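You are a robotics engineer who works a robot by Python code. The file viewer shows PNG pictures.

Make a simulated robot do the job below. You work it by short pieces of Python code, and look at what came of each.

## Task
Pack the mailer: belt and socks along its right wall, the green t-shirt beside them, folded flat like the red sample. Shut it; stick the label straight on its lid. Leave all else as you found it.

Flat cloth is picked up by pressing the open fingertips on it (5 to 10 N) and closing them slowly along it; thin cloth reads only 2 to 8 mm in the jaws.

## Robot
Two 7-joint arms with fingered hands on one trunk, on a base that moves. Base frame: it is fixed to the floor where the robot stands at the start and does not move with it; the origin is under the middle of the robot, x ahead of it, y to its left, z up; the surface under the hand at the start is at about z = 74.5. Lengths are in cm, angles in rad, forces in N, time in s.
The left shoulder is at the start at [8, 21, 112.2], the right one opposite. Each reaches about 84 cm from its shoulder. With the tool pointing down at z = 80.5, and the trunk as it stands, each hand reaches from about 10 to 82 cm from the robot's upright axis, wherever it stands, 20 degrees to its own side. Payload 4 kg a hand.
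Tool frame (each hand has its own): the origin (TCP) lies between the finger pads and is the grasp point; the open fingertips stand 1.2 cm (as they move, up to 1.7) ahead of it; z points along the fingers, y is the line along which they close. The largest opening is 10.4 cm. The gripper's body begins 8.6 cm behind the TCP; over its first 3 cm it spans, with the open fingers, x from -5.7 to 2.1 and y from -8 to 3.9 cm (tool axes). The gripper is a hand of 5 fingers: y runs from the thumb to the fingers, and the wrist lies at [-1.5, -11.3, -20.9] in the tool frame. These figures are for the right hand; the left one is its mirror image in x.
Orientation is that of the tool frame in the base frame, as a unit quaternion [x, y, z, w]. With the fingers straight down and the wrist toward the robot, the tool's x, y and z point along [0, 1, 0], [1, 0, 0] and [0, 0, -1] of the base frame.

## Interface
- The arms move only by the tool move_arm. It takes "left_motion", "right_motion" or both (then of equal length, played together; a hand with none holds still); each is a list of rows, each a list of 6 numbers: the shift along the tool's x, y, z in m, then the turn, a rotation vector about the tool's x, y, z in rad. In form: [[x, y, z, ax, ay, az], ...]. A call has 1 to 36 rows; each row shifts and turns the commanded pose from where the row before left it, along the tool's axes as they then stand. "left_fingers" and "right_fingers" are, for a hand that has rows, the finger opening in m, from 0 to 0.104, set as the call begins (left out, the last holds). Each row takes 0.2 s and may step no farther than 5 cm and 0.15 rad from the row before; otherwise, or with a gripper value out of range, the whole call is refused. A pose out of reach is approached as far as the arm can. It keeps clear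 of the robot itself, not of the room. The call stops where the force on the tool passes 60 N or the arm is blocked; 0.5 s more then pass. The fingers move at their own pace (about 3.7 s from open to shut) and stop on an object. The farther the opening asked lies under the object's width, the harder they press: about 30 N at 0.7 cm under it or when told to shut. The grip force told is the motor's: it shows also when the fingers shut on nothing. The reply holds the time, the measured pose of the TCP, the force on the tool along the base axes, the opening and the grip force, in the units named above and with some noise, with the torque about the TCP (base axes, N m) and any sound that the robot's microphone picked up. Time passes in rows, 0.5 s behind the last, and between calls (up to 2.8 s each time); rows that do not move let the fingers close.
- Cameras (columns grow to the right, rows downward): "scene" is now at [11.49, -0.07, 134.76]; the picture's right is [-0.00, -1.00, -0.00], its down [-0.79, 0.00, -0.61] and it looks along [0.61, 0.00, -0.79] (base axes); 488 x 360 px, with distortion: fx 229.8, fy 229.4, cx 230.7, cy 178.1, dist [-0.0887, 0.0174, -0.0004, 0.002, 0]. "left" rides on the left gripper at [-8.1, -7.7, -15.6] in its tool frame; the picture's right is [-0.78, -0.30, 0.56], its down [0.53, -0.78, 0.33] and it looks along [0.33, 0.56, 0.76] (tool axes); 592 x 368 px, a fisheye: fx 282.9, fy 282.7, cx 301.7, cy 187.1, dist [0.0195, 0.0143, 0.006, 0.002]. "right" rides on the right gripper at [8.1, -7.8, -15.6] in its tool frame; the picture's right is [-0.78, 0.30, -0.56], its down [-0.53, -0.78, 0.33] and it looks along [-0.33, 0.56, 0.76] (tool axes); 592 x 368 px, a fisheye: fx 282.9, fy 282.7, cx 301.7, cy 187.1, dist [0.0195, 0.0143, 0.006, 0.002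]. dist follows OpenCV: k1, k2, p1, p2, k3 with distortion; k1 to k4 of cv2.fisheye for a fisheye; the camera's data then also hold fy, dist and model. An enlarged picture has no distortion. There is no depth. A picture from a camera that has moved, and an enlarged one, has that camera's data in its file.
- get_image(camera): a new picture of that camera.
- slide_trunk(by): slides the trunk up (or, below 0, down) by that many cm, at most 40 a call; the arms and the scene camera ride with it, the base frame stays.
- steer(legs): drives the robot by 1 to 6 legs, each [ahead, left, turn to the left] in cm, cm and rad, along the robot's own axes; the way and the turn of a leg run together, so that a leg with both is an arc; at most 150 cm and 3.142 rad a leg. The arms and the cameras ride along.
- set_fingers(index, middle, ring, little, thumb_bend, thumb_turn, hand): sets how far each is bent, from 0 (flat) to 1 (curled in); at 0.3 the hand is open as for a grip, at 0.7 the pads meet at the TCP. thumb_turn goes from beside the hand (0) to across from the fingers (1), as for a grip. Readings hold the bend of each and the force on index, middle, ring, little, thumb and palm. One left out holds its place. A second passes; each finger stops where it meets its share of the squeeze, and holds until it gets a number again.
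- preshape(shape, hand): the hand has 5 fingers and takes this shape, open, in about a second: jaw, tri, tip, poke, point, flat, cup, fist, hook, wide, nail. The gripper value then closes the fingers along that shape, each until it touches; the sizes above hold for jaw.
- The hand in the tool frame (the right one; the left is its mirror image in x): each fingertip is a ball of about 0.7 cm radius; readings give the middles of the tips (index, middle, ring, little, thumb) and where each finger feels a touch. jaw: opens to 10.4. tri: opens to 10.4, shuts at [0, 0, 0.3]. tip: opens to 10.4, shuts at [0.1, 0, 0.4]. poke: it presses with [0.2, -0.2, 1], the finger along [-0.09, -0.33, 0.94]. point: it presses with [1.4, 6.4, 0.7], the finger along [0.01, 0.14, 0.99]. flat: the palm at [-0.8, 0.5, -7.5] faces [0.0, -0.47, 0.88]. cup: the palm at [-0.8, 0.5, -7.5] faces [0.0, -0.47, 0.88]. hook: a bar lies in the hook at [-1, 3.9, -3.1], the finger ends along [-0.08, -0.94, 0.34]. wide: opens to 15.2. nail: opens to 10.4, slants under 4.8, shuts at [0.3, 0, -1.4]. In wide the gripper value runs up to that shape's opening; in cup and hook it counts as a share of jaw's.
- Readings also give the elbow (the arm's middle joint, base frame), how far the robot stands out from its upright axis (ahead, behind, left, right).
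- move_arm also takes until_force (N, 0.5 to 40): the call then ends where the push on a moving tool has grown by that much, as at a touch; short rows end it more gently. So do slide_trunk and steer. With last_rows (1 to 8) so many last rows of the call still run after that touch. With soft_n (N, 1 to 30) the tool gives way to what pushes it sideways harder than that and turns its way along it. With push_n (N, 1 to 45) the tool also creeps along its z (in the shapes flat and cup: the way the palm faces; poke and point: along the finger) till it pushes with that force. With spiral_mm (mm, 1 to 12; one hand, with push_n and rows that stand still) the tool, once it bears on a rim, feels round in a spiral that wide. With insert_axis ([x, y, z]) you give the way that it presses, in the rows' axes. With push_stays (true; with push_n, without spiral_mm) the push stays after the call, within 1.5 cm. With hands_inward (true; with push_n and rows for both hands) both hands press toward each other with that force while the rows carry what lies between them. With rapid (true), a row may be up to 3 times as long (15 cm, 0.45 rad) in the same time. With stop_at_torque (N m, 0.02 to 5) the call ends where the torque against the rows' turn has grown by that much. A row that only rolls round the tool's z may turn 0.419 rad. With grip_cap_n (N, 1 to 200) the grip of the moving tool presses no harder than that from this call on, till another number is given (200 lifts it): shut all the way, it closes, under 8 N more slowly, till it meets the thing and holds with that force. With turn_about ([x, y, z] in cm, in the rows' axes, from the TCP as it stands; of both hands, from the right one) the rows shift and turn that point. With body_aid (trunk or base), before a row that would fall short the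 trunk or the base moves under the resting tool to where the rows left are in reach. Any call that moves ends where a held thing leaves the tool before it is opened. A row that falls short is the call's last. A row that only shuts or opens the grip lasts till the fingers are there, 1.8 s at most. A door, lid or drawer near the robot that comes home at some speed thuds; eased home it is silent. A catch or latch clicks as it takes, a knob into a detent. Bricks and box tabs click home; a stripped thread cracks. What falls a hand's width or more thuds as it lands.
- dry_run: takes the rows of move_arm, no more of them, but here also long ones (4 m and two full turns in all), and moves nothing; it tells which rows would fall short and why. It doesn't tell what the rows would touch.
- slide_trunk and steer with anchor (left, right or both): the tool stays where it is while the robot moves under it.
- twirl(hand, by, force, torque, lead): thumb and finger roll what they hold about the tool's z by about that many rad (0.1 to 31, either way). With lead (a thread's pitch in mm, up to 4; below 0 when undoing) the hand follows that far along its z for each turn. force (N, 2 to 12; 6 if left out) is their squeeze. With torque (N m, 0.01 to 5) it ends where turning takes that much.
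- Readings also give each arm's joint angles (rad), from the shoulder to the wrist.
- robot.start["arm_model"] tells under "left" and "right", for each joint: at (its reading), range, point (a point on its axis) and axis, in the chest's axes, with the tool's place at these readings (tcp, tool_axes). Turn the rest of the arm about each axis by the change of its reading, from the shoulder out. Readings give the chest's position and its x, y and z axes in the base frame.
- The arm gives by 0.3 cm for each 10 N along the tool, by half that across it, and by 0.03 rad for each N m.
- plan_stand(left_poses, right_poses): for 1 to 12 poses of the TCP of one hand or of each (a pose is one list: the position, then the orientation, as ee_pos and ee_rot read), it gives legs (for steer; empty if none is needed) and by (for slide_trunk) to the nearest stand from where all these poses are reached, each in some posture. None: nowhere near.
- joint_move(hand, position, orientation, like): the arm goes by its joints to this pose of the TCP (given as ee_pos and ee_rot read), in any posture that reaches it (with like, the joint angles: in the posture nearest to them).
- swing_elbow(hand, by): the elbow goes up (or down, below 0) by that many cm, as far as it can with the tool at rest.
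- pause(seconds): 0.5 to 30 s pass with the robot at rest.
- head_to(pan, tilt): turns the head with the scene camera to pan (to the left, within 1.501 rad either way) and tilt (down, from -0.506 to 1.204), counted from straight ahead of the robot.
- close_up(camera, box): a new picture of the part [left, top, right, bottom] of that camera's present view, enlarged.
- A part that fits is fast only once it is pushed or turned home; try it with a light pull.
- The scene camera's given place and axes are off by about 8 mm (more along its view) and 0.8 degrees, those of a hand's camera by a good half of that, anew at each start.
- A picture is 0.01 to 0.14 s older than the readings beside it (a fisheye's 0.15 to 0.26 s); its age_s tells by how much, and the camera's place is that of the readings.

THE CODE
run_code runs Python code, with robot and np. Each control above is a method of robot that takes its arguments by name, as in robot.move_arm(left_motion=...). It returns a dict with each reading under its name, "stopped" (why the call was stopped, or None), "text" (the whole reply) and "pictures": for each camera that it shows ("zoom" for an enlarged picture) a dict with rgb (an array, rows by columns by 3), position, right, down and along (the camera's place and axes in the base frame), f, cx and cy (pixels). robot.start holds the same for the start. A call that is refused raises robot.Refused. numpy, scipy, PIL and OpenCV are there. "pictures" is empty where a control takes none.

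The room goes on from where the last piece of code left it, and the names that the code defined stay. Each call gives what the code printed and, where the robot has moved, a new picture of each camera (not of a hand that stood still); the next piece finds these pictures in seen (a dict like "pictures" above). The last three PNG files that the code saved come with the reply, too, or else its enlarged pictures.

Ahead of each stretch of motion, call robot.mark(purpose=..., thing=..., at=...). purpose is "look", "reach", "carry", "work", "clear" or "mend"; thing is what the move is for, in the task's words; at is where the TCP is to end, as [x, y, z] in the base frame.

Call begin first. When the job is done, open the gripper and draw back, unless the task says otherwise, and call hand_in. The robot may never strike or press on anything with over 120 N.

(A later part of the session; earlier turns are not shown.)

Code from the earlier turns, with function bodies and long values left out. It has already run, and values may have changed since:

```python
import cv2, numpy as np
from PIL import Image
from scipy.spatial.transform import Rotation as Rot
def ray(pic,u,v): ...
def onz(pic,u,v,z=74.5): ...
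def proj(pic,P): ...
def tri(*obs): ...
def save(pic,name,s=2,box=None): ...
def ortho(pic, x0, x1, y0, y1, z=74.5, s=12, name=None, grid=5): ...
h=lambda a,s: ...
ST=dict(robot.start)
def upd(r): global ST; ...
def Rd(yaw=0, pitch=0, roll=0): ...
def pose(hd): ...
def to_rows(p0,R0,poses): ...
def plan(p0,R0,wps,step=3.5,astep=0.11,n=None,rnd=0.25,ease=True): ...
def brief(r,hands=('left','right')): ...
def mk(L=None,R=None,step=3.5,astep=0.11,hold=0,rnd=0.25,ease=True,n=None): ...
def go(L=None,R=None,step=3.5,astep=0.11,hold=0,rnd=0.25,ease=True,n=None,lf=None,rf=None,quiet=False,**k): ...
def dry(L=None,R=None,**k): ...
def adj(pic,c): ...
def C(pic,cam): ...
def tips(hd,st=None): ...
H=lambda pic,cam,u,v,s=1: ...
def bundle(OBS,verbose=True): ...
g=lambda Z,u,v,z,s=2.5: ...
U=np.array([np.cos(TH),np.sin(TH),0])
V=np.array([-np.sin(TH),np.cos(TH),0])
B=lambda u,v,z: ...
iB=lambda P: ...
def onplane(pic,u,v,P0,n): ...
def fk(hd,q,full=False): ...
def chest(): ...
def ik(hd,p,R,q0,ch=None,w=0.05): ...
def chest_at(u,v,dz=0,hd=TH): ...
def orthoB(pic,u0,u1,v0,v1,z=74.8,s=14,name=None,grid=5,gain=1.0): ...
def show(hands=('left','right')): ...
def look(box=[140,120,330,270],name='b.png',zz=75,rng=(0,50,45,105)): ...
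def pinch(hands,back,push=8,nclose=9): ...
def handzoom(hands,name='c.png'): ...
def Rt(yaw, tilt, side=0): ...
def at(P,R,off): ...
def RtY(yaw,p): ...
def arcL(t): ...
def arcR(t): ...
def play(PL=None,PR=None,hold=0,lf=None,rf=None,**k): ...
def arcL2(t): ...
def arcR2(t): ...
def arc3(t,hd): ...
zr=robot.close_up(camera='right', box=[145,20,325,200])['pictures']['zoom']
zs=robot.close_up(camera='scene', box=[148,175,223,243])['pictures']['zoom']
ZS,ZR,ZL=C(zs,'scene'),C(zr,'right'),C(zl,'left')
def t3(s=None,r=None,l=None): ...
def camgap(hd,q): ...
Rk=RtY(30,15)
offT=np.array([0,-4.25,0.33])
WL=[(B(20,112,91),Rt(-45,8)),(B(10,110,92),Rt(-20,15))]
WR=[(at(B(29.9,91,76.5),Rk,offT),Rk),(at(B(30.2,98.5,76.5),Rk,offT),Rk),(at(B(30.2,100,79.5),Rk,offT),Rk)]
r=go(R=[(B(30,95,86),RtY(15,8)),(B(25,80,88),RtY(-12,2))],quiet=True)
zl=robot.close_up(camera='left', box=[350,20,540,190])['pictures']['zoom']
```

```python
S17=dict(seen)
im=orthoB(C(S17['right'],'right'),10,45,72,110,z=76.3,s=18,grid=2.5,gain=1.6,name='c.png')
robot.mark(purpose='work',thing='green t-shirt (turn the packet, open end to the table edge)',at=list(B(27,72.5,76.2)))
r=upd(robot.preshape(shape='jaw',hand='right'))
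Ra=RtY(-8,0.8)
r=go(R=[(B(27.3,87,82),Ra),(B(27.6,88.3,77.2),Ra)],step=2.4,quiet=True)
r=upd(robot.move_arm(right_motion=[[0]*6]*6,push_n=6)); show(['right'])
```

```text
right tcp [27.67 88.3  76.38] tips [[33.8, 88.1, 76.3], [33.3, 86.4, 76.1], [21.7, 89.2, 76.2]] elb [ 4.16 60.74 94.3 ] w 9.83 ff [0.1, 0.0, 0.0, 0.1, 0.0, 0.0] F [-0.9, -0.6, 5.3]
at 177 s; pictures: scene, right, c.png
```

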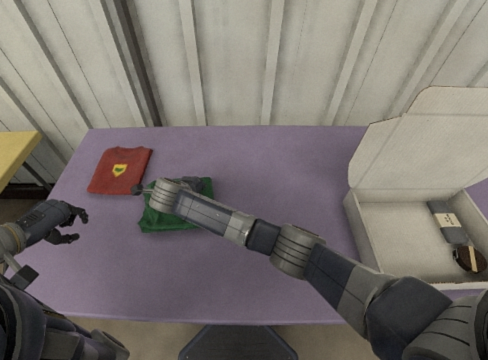

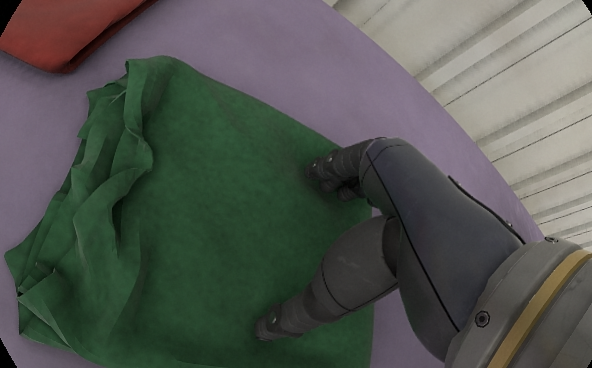

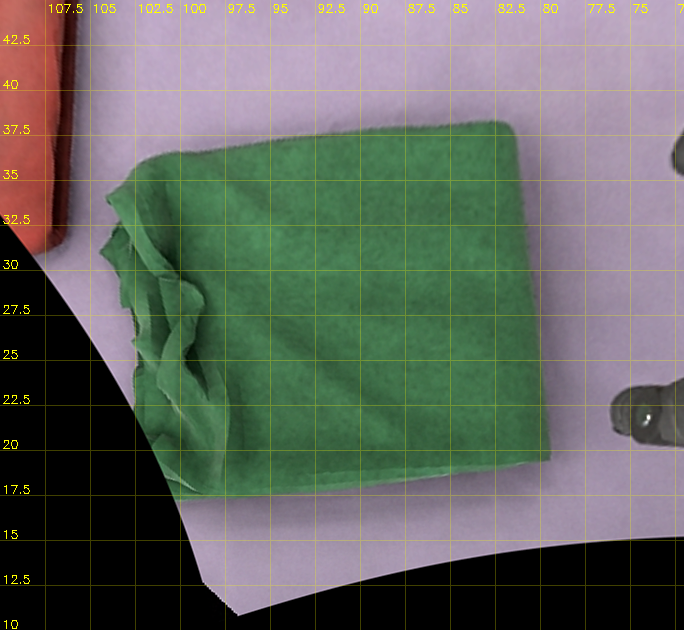

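```python
p0,_=pose('right'); Re=RtY(76,0.8); pe=B(25,73,p0[2])
q,e,pts=ik('right',pe,Re,np.array(ST['right_joint angles'])); print(q,e,camgap('right',q))
WR=[(B(27,83,p0[2]),RtY(8,0.8)),(pe,Re)]
r=go(R=WR,step=1.6,astep=0.09,push_n=5,quiet=True); print(r['stopped']); show(['right'])
Zs=look(box=[170,160,290,260],rng=(5,45,55,95),zz=76)
```

```text
[ 0.2   0.54 -0.65  1.36  0.83 -1.35 -0.86] 0.000523057249344617 9.866168320065894
None
right tcp [24.96 73.17 76.33] tips [[25.9, 79.2, 76.2], [27.5, 78.6, 76.0], [23.5, 67.8, 76.1]] elb [-0.29 44.16 90.4 ] w 9.28 ff [0.0, 0.0, 0.0, 0.1, 0.1, 0.0] F [1.2, 3.8, 7.8]
at 183 s; pictures: scene, right, b.png, a.png
```

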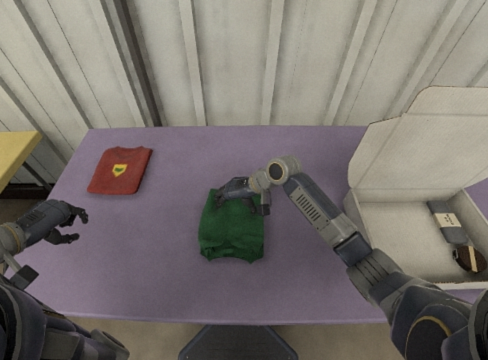

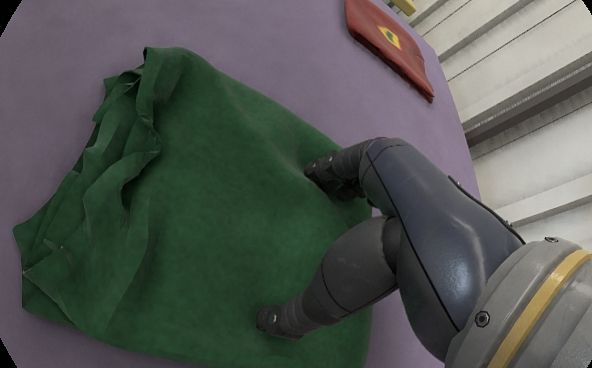

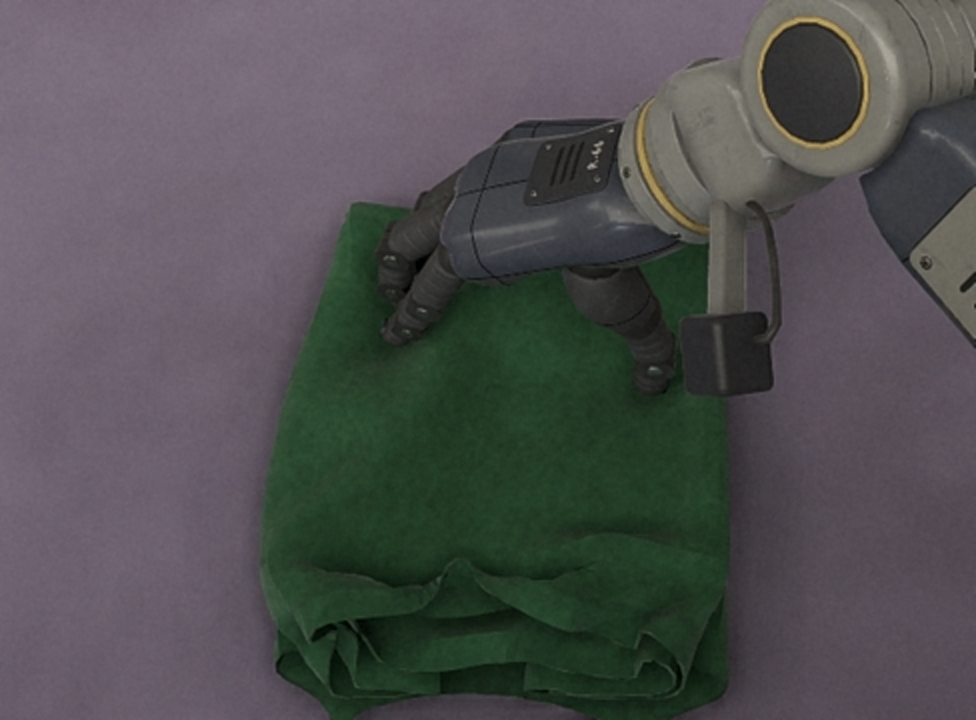

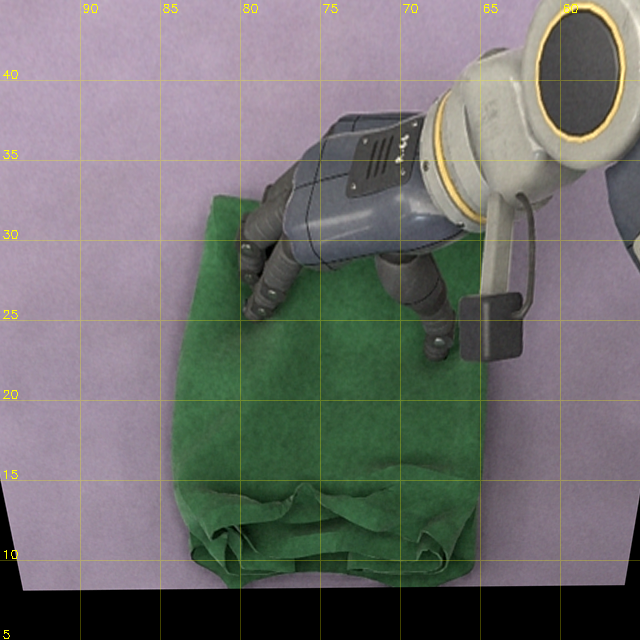

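```python
Ri=Rt(-25,-14); off=np.array([0,4.2,0.4])
robot.mark(purpose='work',thing='green t-shirt (smooth the hem)',at=list(at(B(6,76.5,76.2),Ri,off)))
WL=[(at(B(14,84,85),Ri,off),Rt(-25,-5)),(at(B(17,76.8,80.5),Ri,off),Ri),(at(B(17,76.5,76.9),Ri,off),Ri)]
q,e,pts=ik('left',WL[-1][0],Ri,np.array(ST['left_joint angles'])); print(q,e,camgap('left',q))
dry(L=WL+[(at(B(6,76.5,76.2),Ri,off),Ri)])
r=go(L=WL,lf=7,step=3,rnd=0.18,quiet=True); print(r['stopped']); show()
WL=[(at(B(14,76.5,76.5),Ri,off),Ri),(at(B(7,76.5,76.2),Ri,off),Ri),(at(B(5,77.5,79),Ri,off),Ri),(at(B(6,86,84),Ri,off),Rt(-25,-5))]
r=go(L=WL,step=1.6,rnd=0.12,quiet=True); print(r['stopped']); show()
zr=robot.close_up(camera='right', box=[0,30,260,360])['pictures']['zoom']; save(np.clip(zr['rgb']*1.6,0,255),'c.png',1.6)
Zs=look(box=[180,180,280,280],rng=(0,40,55,95),zz=76)
```

```text
[ 0.55  0.17 -1.    1.95  0.22 -1.61  0.12] 0.0003998613480841102 11.538784531762678
every row is in reach
left fingertips at the last pose, as now bent (base frame): [[69.9, 60.6, 76.8], [69.8, 62.4, 82.1], [70.7, 63.8, 82.8], [71.5, 64.8, 83.3], [66.9, 62.9, 77.7]]
None
left tcp [13.5  78.23 78.3 ] tips [[17.0, 76.5, 77.0], [14.6, 79.3, 82.8], [9.7, 80.0, 78.9]] elb [-13.27  97.52  85.5 ] w 6.84 ff [0.0, 0.0, 0.0, 0.1, 0.0, 0.0] F [-2.7, -2.6, 1.1]
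right tcp [24.99 73.11 76.33] tips [[26.0, 79.1, 76.2], [27.5, 78.6, 76.0], [23.5, 67.8, 76.1]] elb [-0.29 44.16 90.3 ] w 9.28 ff [0.0, 0.1, 0.0, 0.0, 0.1, 0.1] F [-0.4, 3.4, 7.6]
None
left tcp [ 2.03 85.19 83.78] tips [[5.7, 83.5, 82.9], [2.7, 86.3, 88.4], [-1.8, 87.0, 84.0]] elb [-29.45  86.62  89.4 ] w 6.84 ff [0.1, 0.0, 0.0, 0.0, 0.0, 0.1] F [-1.0, 0.3, 1.0]
right tcp [25.   73.09 76.33] tips [[25.9, 79.0, 76.2], [27.5, 78.5, 76.0], [23.5, 67.8, 76.1]] elb [-0.19 44.18 90.4 ] w 9.28 ff [0.0, 0.1, 0.0, 0.0, 0.0, 0.0] F [0.4, 3.2, 8.4]
at 191 s; pictures: scene, left, c.png, b.png, a.png
```

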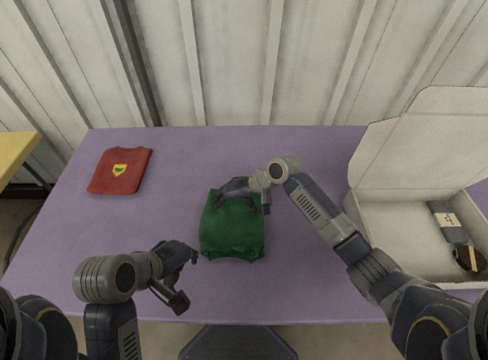

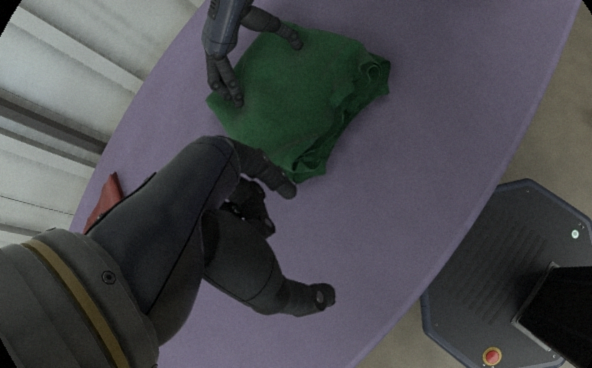

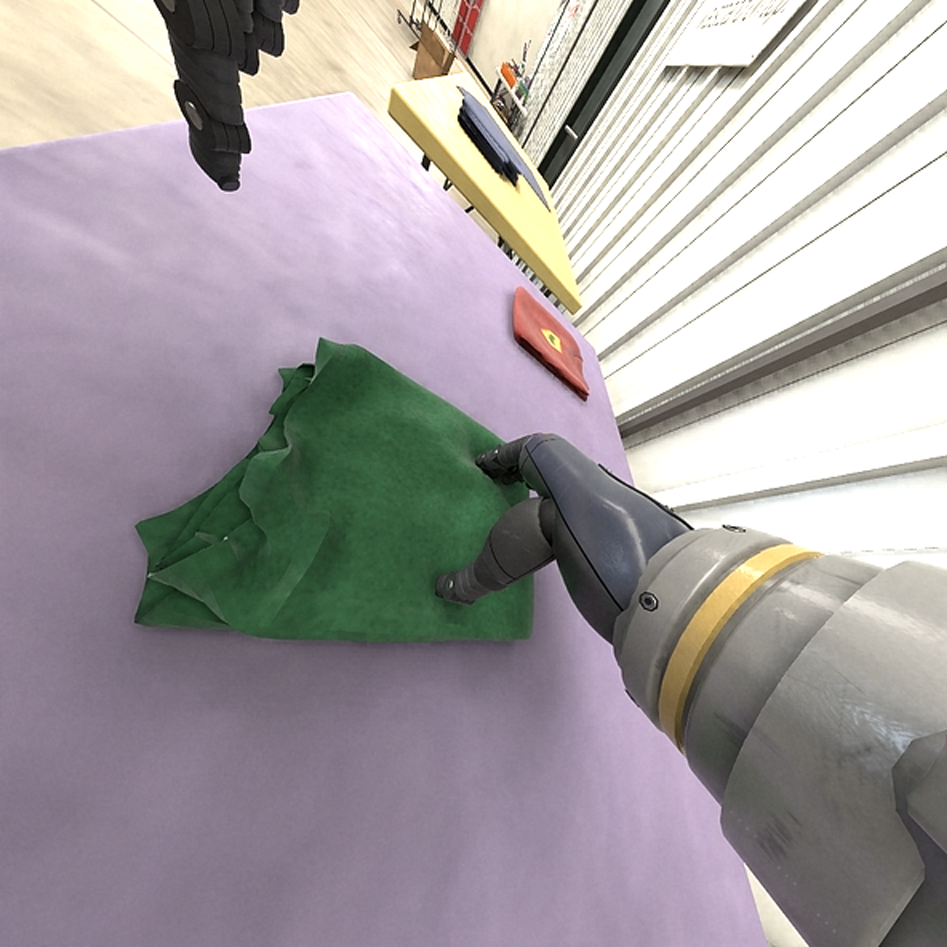

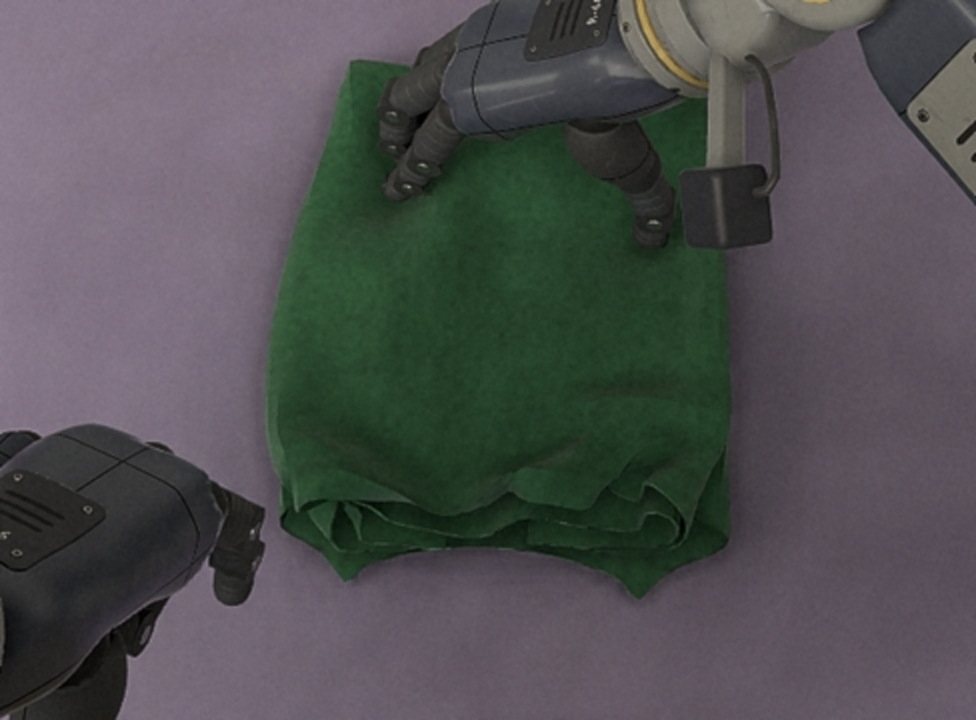

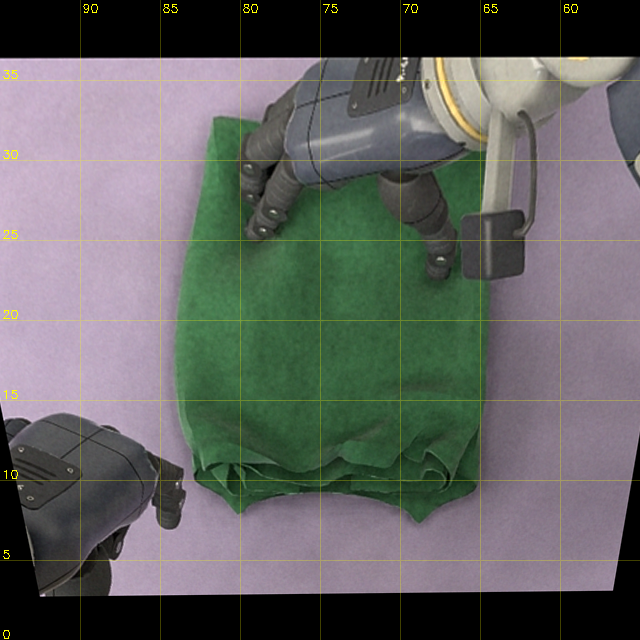

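```python
S18=dict(seen)
a=orthoB(C(S18['left'],'left'),-12,20,60,92,z=74.5,s=22,grid=2,gain=1.6); b=orthoB(C(robot.get_image(camera='scene')['pictures']['scene'],'scene'),-12,20,60,92,z=74.5,s=22,grid=2,gain=1.6)
Image.fromarray(np.hstack([a,b])).save('c.png')
def Rc(hd,pitch,splay=20):
    # both clamps share the axis along V; splay turns the hand in the cloth's plane
    sg=1 if hd=='left' else -1
    return Rot.from_rotvec(-V*np.radians(pitch))*Rot.from_rotvec(-U*np.radians(sg*splay))*Rd(-12)
print(Rc('left',85).as_matrix()[:,2],Rc('right',85).as_matrix()[:,2])
for ur in (-45,-50):
  for dz in (-8,3,12):
    out=[]
    for hd,u,v,z,p in (('left',-14,80.5,73.8,85),('left',-8,80.5,74,85),('left',-2,80.5,88,65),('left',4,80.5,106,45),('right',-8,68,74,85),('right',4,68,106,45)):
        q,e,pts=ik(hd,B(u,v,z),Rc(hd,p),np.array([0.3,-0.3,-0.3,1.6,0.0,0.5,0]),chest_at(ur,72.5,dz)); out.append('%.1f/%.0f,%.0f,%.0f j2=%.1f j4=%.1f j6=%.1f g%.0f'%(e,*iB(pts[3]),q[1],q[3],q[5],camgap(hd,q)))
    print(ur,dz,out)
```

```text
[ 0.84 -0.53 -0.08] [ 0.99  0.14 -0.08]
-45 -8 ['0.0/-58,95,82 j2=-0.7 j4=1.5 j6=1.3 g12', '0.0/-54,94,79 j2=-0.5 j4=1.5 j6=1.1 g12', '0.0/-52,97,78 j2=-0.5 j4=2.2 j6=0.0 g12', '0.0/-17,94,82 j2=0.8 j4=2.3 j6=-1.6 g12', '0.0/-53,52,79 j2=-0.5 j4=1.5 j6=1.1 g12', '0.0/-17,54,82 j2=0.8 j4=2.2 j6=-1.6 g12']
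-45 3 ['0.0/-51,93,89 j2=-0.4 j4=1.0 j6=1.6 g12', '0.0/-48,93,87 j2=-0.3 j4=0.9 j6=1.5 g12', '0.0/-53,96,90 j2=-0.5 j4=1.9 j6=0.4 g12', '0.0/-32,95,86 j2=0.2 j4=2.3 j6=-1.1 g12', '0.0/-47,52,87 j2=-0.3 j4=0.9 j6=1.5 g12', '0.0/-31,51,86 j2=0.3 j4=2.3 j6=-1.1 g12']
-45 12 ['0.3/-39,93,94 j2=0.1 j4=0.1 j6=2.0 g11', '0.5/-35,93,94 j2=0.1 j4=0.0 j6=1.9 g11', '0.0/-51,94,98 j2=-0.4 j4=1.5 j6=0.7 g12', '0.0/-42,93,95 j2=-0.1 j4=2.2 j6=-0.6 g12', '0.8/-35,54,94 j2=0.2 j4=0.0 j6=1.9 g11', '0.0/-41,51,94 j2=-0.1 j4=2.2 j6=-0.6 g12']
-50 -8 ['0.0/-59,94,80 j2=-0.5 j4=1.5 j6=1.2 g12', '0.0/-55,93,77 j2=-0.4 j4=1.4 j6=1.1 g12', '0.0/-51,97,76 j2=-0.3 j4=2.1 j6=-0.0 g12', '0.0/-22,95,82 j2=0.8 j4=2.1 j6=-1.4 g12', '0.0/-54,52,77 j2=-0.4 j4=1.4 j6=1.1 g12', '0.0/-22,53,82 j2=0.8 j4=2.1 j6=-1.4 g12']
-50 3 ['0.0/-53,93,87 j2=-0.3 j4=0.9 j6=1.5 g12', '0.0/-49,93,86 j2=-0.2 j4=0.9 j6=1.4 g12', '0.0/-54,95,87 j2=-0.3 j4=1.8 j6=0.4 g12', '0.0/-33,95,87 j2=0.4 j4=2.1 j6=-1.0 g12', '0.0/-48,52,86 j2=-0.1 j4=0.8 j6=1.4 g12', '0.0/-33,51,87 j2=0.4 j4=2.1 j6=-1.0 g12']
-50 12 ['0.6/-40,93,94 j2=0.1 j4=0.0 j6=1.9 g11', '1.1/-38,93,95 j2=0.2 j4=0.0 j6=1.8 g11', '0.0/-52,93,96 j2=-0.3 j4=1.4 j6=0.6 g12', '0.0/-42,94,94 j2=0.1 j4=2.0 j6=-0.7 g12', '1.4/-37,54,95 j2=0.2 j4=0.0 j6=1.8 g12', '0.0/-41,51,94 j2=0.1 j4=2.0 j6=-0.7 g12']
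at 193 s; pictures: c.png
```

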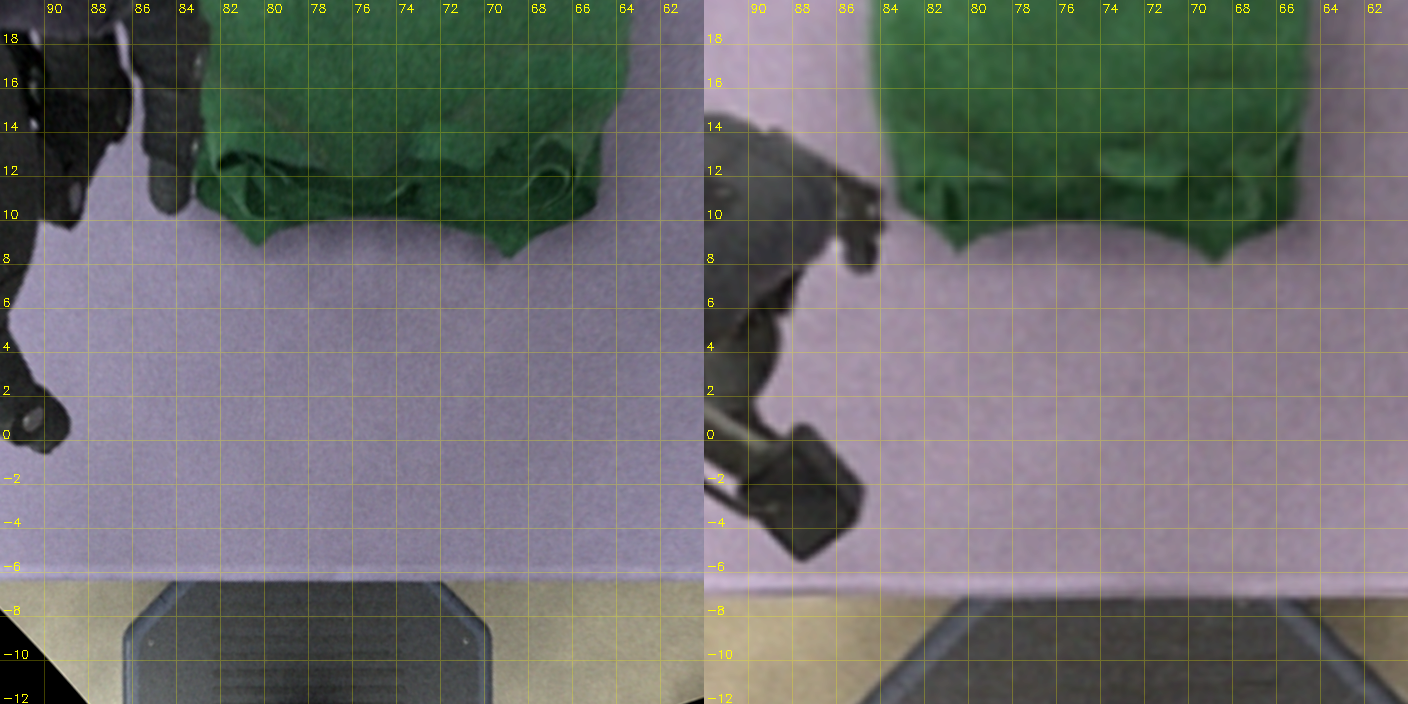

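```python
robot.mark(purpose='carry',thing='green t-shirt (open end over the table edge)',at=list(B(4.3,73.1,76.3)))
r=upd(robot.steer(legs=[[-20.5,0,0]])); print(r['stopped'],iB(ST['robot x, y, heading'][:2]+[0]),ST['robot x, y, heading']); show()
Zs=look(box=[180,160,280,250],rng=(-16,20,55,95),zz=75)
zl=robot.close_up(camera='left', box=[260,0,460,200])['pictures']['zoom']; save(np.clip(zl['rgb']*1.6,0,255),'c.png',1.6)
```

```text
None [-44.25  72.33   0.  ] [21.56, 65.6, -0.204]
left tcp [-18.42  85.03  83.77] tips [[-14.8, 83.3, 82.8], [-17.8, 86.1, 88.4], [-22.3, 86.8, 84.0]] elb [-49.89  86.57  89.4 ] w 6.84 ff [0.0, 0.0, 0.0, 0.0, 0.0, 0.0] F [-1.2, 0.8, 1.1]
right tcp [ 4.51 72.89 76.3 ] tips [[5.4, 78.6, 76.1], [6.9, 78.4, 76.0], [2.9, 67.4, 76.1]] elb [-20.8   43.99  90.3 ] w 9.28 ff [0.0, 0.1, 0.0, 0.0, 0.1, 0.0] F [-0.3, 0.0, 6.2]
at 201 s; pictures: scene, right, left, b.png, a.png, c.png
```

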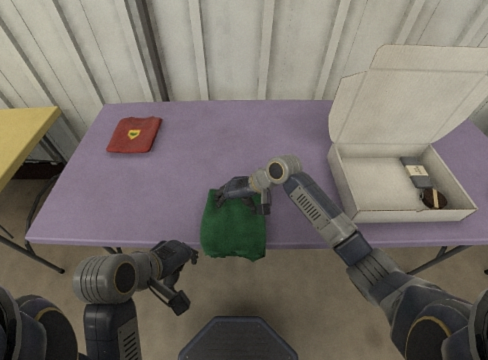

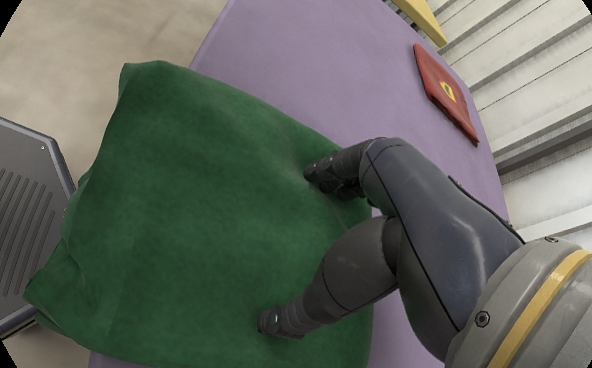

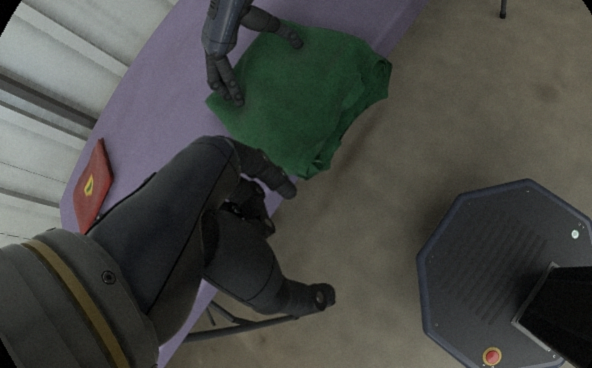

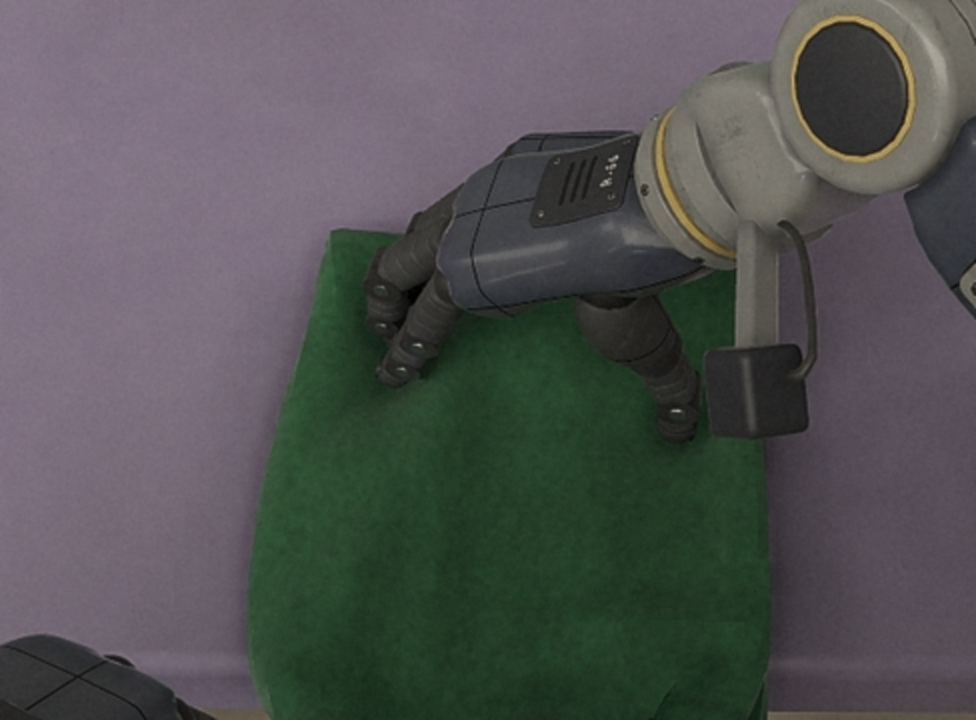

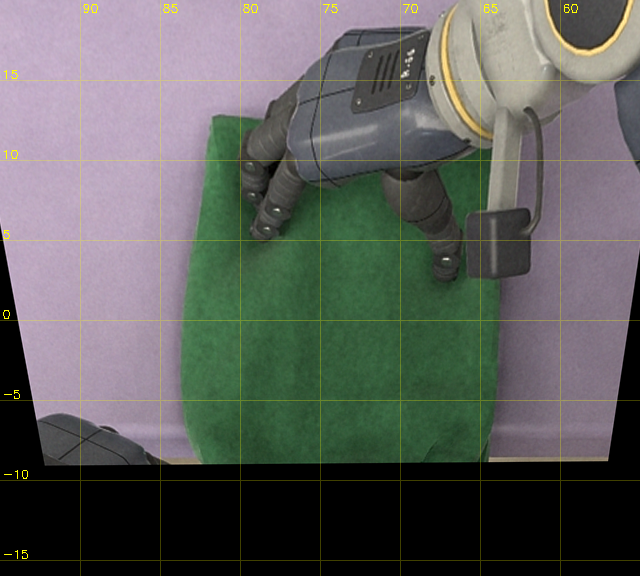

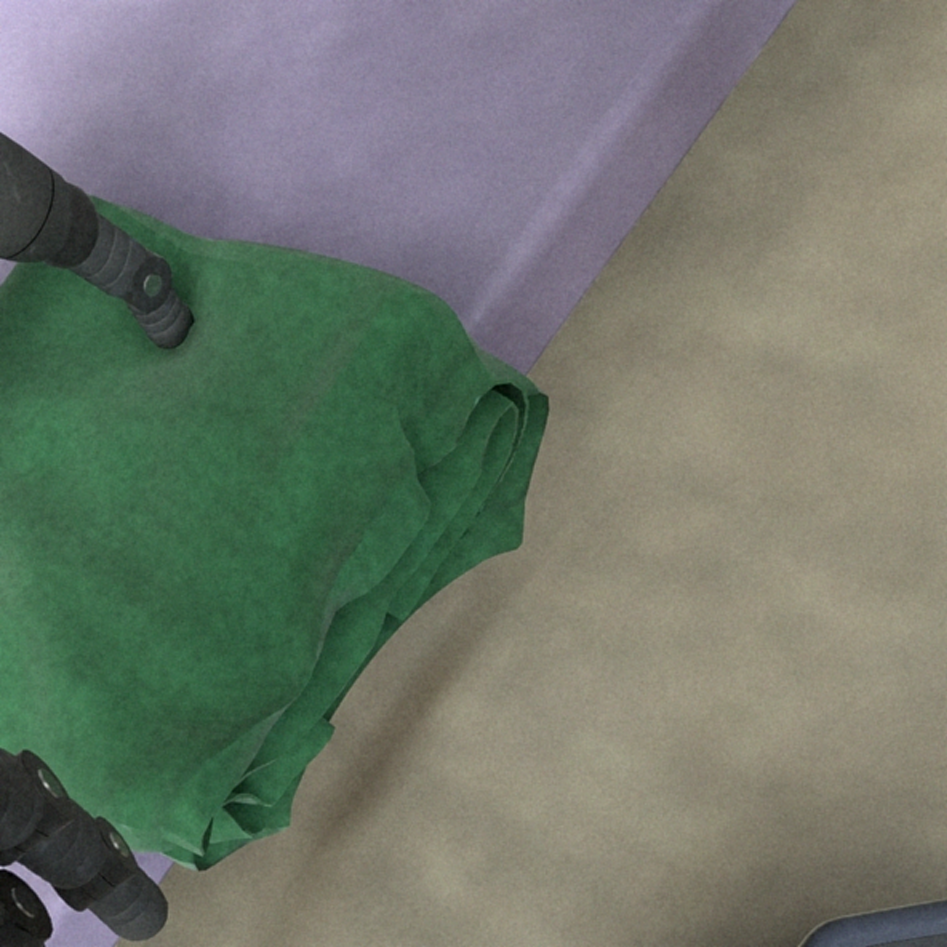

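```python
robot.mark(purpose='reach',thing='green t-shirt (left shoulder corner, all layers)',at=list(B(-8,80.2,74)))
WL=[(B(-19,83.5,80),Rc('left',38,14)),(B(-14.5,81.5,74.2),Rc('left',85))]
dry(L=WL)
r=go(L=WL,lf=9,step=3,astep=0.13,quiet=True); print(r['stopped']); show()
zl=robot.close_up(camera='left', box=[240,130,460,340])['pictures']['zoom']; save(np.clip(zl['rgb']*1.5,0,255),'c.png',1.6)
zs=robot.close_up(camera='scene', box=[190,225,280,285])['pictures']['zoom']; save(np.clip(zs['rgb']*1.6,0,255),'b.png',2.5)
```

```text
left hand would fall short: row 2, 3, 4, 5, 6, 7, 8, 9, 10, 11, 12, 13, 14, 15, 16, 17 (row 2: the arm would meet the robot's body; short by 0.5 cm and 0.105 rad; another posture of the arm reaches the last pose; with body_aid the robot looks for a place from which the rows are in reach)
left fingertips at the last pose, as now bent (base frame): [[53.2, 68.1, 78.4], [49.0, 71.6, 74.2], [49.2, 73.4, 73.9], [49.2, 74.8, 73.8], [52.4, 68.3, 69.9]]
None
left tcp [-18.44  85.02  83.78] tips [[-13.9, 82.8, 82.8], [-17.8, 86.1, 88.4], [-23.2, 87.2, 84.1]] elb [-49.99  86.55  89.4 ] w 8.84 ff [0.1, 0.0, 0.0, 0.0, 0.0, 0.0] F [-1.7, 0.7, 1.2]
right tcp [ 4.5  72.91 76.4 ] tips [[5.3, 78.8, 76.1], [7.0, 78.4, 76.1], [3.2, 67.5, 76.2]] elb [-20.7   44.01  90.4 ] w 9.02 ff [0.0, 0.1, 0.1, 0.0, 0.0, 0.0] F [1.1, -1.6, 1.6]
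at 203 s; pictures: scene, left, c.png, b.png
```

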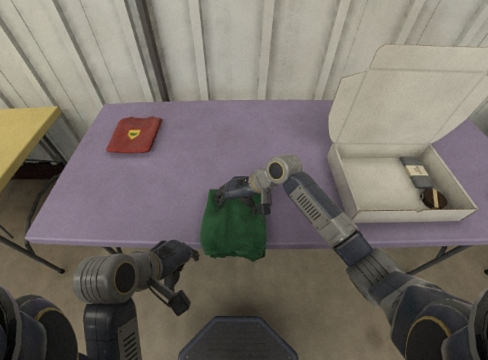

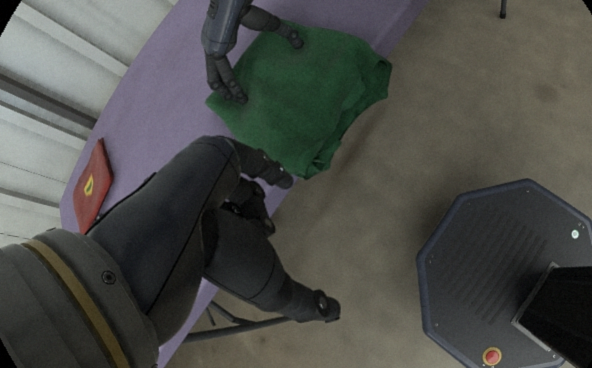

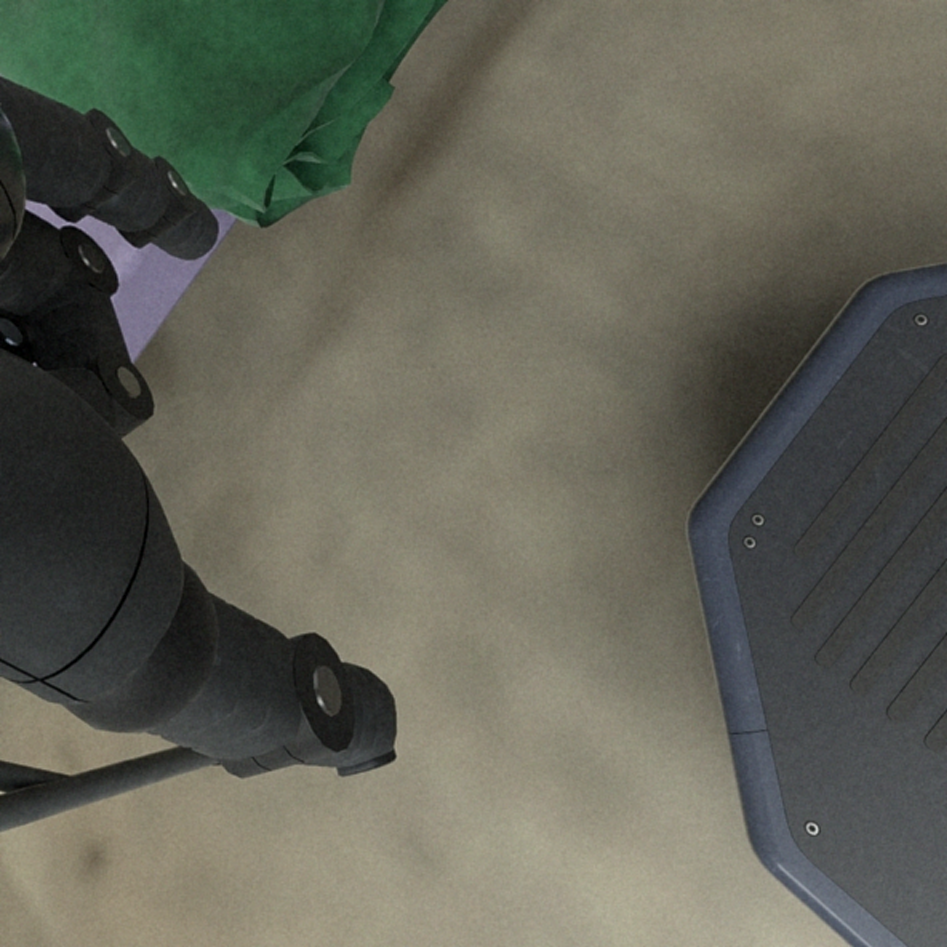

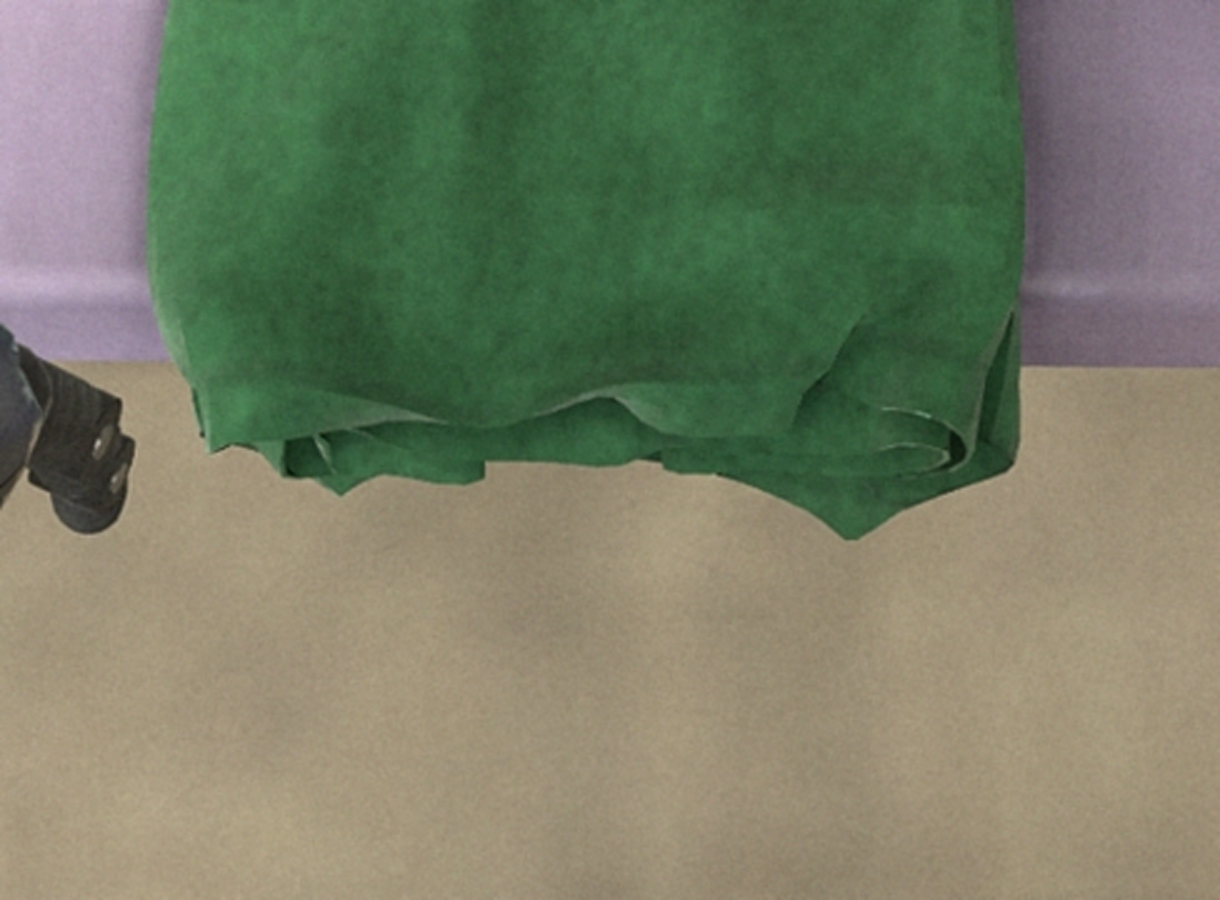

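```python
def ok(L=None,R=None,**k):
    t=robot.dry_run(**mk(L,R,**k))['text']
    good=t.startswith('every row is in reach')
    if not good: print(t[:500])
    return good
tL=B(-15,81.5,74.2); RL=Rc('left',85)
q1=np.array(ST['left_joint angles']); print(q1)
q2,e,pts=ik('left',tL,RL,np.array([0.3,-0.3,-0.3,1.2,0.0,1.2,0])); print(q2,e,iB(pts[3]))
c,A=chest()
for s in np.linspace(0,1,7):
    P,M,pts=fk('left',q1+(q2-q1)*s,True); print(iB(A@P+c),iB(A@pts[3]+c))
for W in ([(B(-13,88,84),Rt(-10,5)),(B(-14,86,81),Rc('left',45,14)),(tL,RL)],[(B(-15,92,83),Rt(0,10)),(B(-14,88,80),Rc('left',50,14)),(tL,RL)]):
    print(ok(L=W,astep=0.13))
```

```text
[ 0.53 -0.48 -0.57  2.52  0.04 -1.66 -0.48]
[ 0.02 -0.47 -0.14  1.   -0.23  1.6   0.09] 0.0001198236043806838 [-51.69  93.41  89.38]
[-18.61  85.08  83.86] [-50.05  86.58  89.4 ]
[-9.53 85.41 79.26] [-50.56  87.66  89.41]
[-3.33 85.57 75.66] [-50.98  88.77  89.41]
[-0.53 84.99 73.39] [-51.3   89.91  89.41]
[-1.53 83.6  72.48] [-51.53  91.07  89.4 ]
[-6.47 82.06 72.79] [-51.66  92.24  89.4 ]
[-15.   81.5  74.2] [-51.69  93.41  89.38]
True
left hand would fall short: row 1, 2, 3, 4, 5, 6, 7, 8, 9, 10, 11, 12, 13, 14, 15, 16 (row 1: the arm would meet the robot's body; short by 0.8 cm and 0.052 rad; another posture of the arm reaches the last pose; with body_aid the robot looks for a place from which the rows are in reach)
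left fingertips at the last pose, as now bent (base frame): [[52.9, 68.2, 79.3], [48.6, 71.8, 74.1], [48.7, 73.5, 73.9], [48.8, 74.9, 73.8], [51.9, 68.4, 68.9]]
False
at 206 s; pictures: scene
```

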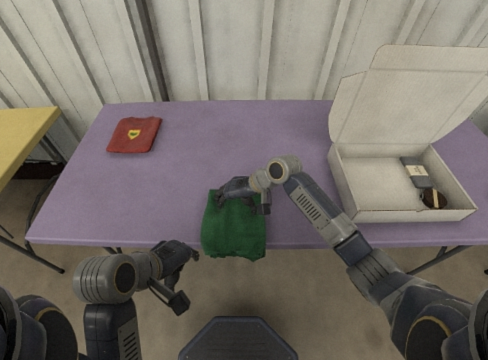

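```python
W=[(B(-13,88,84),Rt(-10,5)),(B(-14,86,81),Rc('left',45,14)),(tL,RL)]
robot.mark(purpose='reach',thing='green t-shirt (left shoulder corner, all layers)',at=list(B(-8,80.2,74)))
r=go(L=W,astep=0.13,quiet=True); print(r['stopped']); show()
zl=robot.close_up(camera='left', box=[240,130,460,340])['pictures']['zoom']; save(np.clip(zl['rgb']*1.5,0,255),'c.png',1.6)
zs=robot.close_up(camera='scene', box=[190,225,280,285])['pictures']['zoom']; save(np.clip(zs['rgb']*1.6,0,255),'b.png',2.5)
```

```text
None
left tcp [-15.02  81.52  74.19] tips [[-14.2, 81.4, 79.3], [-19.1, 84.0, 74.1], [-15.2, 81.4, 68.9]] elb [-47.05 103.02  88.9 ] w 8.84 ff [0.0, 0.0, 0.0, 0.0, 0.1, 0.0] F [-5.4, -1.2, 4.5]
right tcp [ 4.5  72.98 76.43] tips [[5.3, 78.0, 76.0], [7.0, 78.4, 76.3], [3.1, 67.6, 76.2]] elb [-20.7   44.01  90.4 ] w 8.87 ff [0.0, 0.1, 0.0, 0.0, 0.0, 0.0] F [0.9, -1.8, 2.3]
at 211 s; pictures: scene, left, c.png, b.png
```

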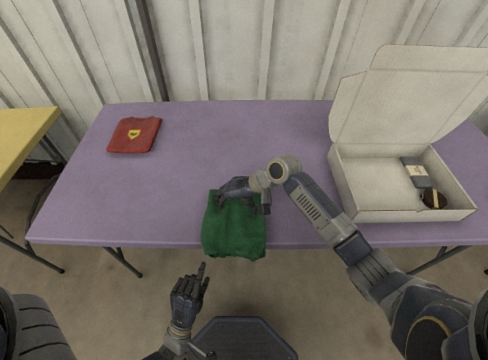

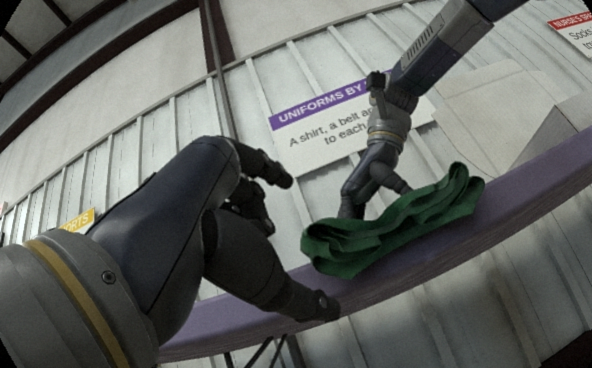

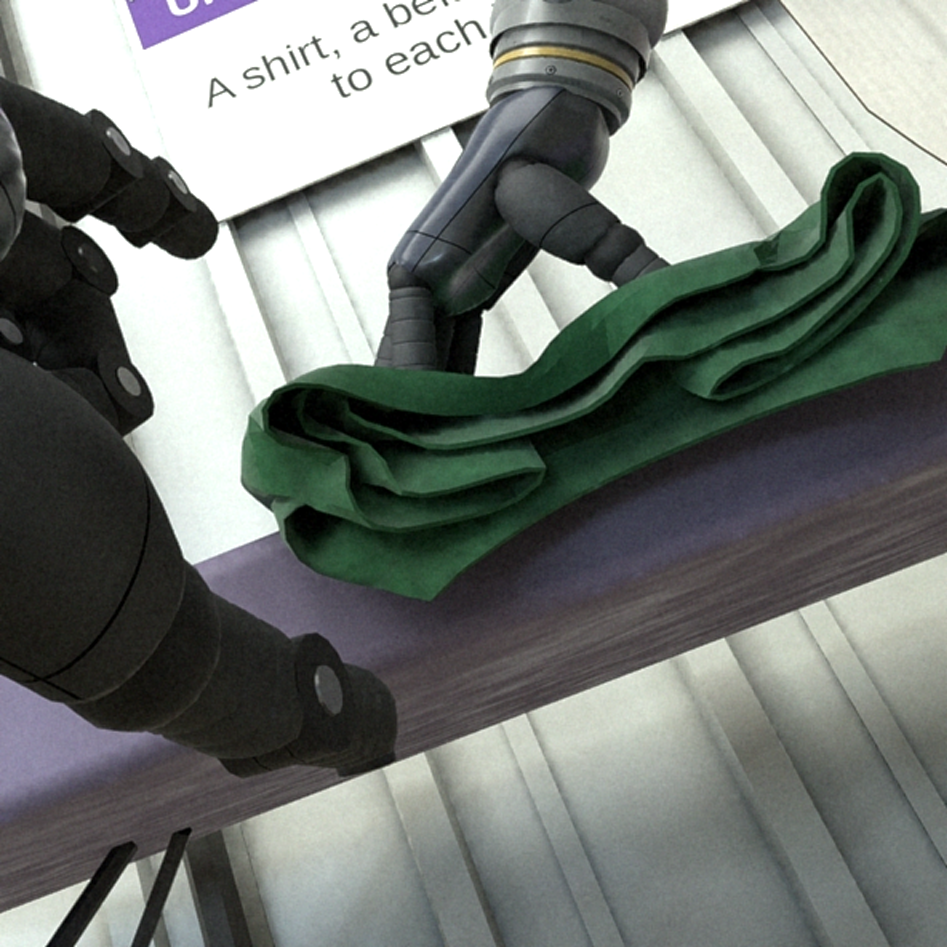

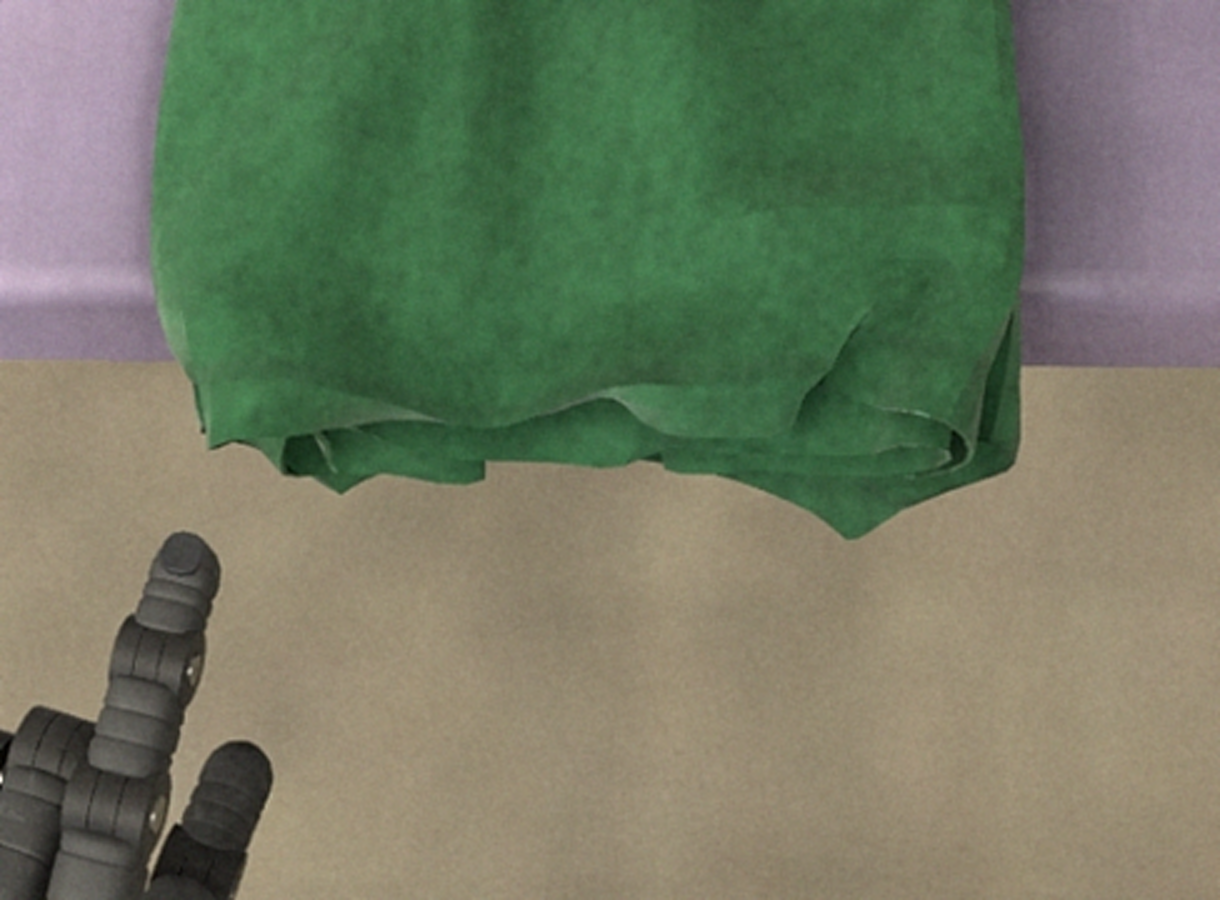

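```python
ZS,ZL=C(zs,'scene'),C(zl,'left'); L19=C(seen['left'],'left')
def t2(s,l):
    P,e=tri((ZS,h(s[0],2.5),h(s[1],2.5)),(ZL,h(l[0],1.6),h(l[1],1.6))); return iB(P),e
print('collar L',t2((341,493),(431,601)))
print('flap L corner',t2((484,482),(546,470)))
print('flap R corner',t2((665,470),(716,398)))
print('hem top L',t2((210,450),(264,425)))
print('hem peak',t2((608,397),(618,290)))
print('hem R',t2((915,412),(855,154)))
P,e=tri((ZS,h(851,2.5),h(539,2.5)),(L19,473,212)); print('collar R',iB(P),e)
P,e=tri((ZS,h(1016,2.5),h(462,2.5)),(L19,486,182)); print('shoulder R',iB(P),e)
print('table face bottom',[iB(onplane(ZL,h(700,1.6),h(385,1.6),B(uu,0,0),U)) for uu in (-6,-6.5,-7)],[iB(onplane(ZS,h(100,2.5),h(361,2.5),B(uu,0,0),U)) for uu in (-6,-6.5,-7)])
z=robot.close_up(camera='left', box=[255,55,450,200])['pictures']['zoom']; save(z,'a.png',1.5)
```

```text
collar L (array([-9.96, 79.3 , 70.84]), [0.18, 0.18])
flap L corner (array([-10.24,  75.98,  72.47]), [0.12, 0.12])
flap R corner (array([-9.99, 71.98, 72.64]), [0.07, 0.07])
hem top L (array([-10.72,  81.52,  75.63]), [0.03, 0.03])
hem peak (array([-9.68, 72.91, 75.86]), [0.26, 0.26])
hem R (array([-10.23,  66.65,  76.6 ]), [0.16, 0.16])
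collar R [-11.1   67.91  71.61] [0.07, 0.07]
shoulder R [-10.07  64.52  73.69] [0.15, 0.15]
table face bottom [array([-6.  , 71.01, 73.93]), array([-6.5 , 71.16, 73.81]), array([-7.  , 71.31, 73.7 ])] [array([-6.  , 85.29, 68.26]), array([-6.5 , 85.06, 69.56]), array([-7.  , 84.83, 70.86])]
at 213 s; pictures: a.png
```

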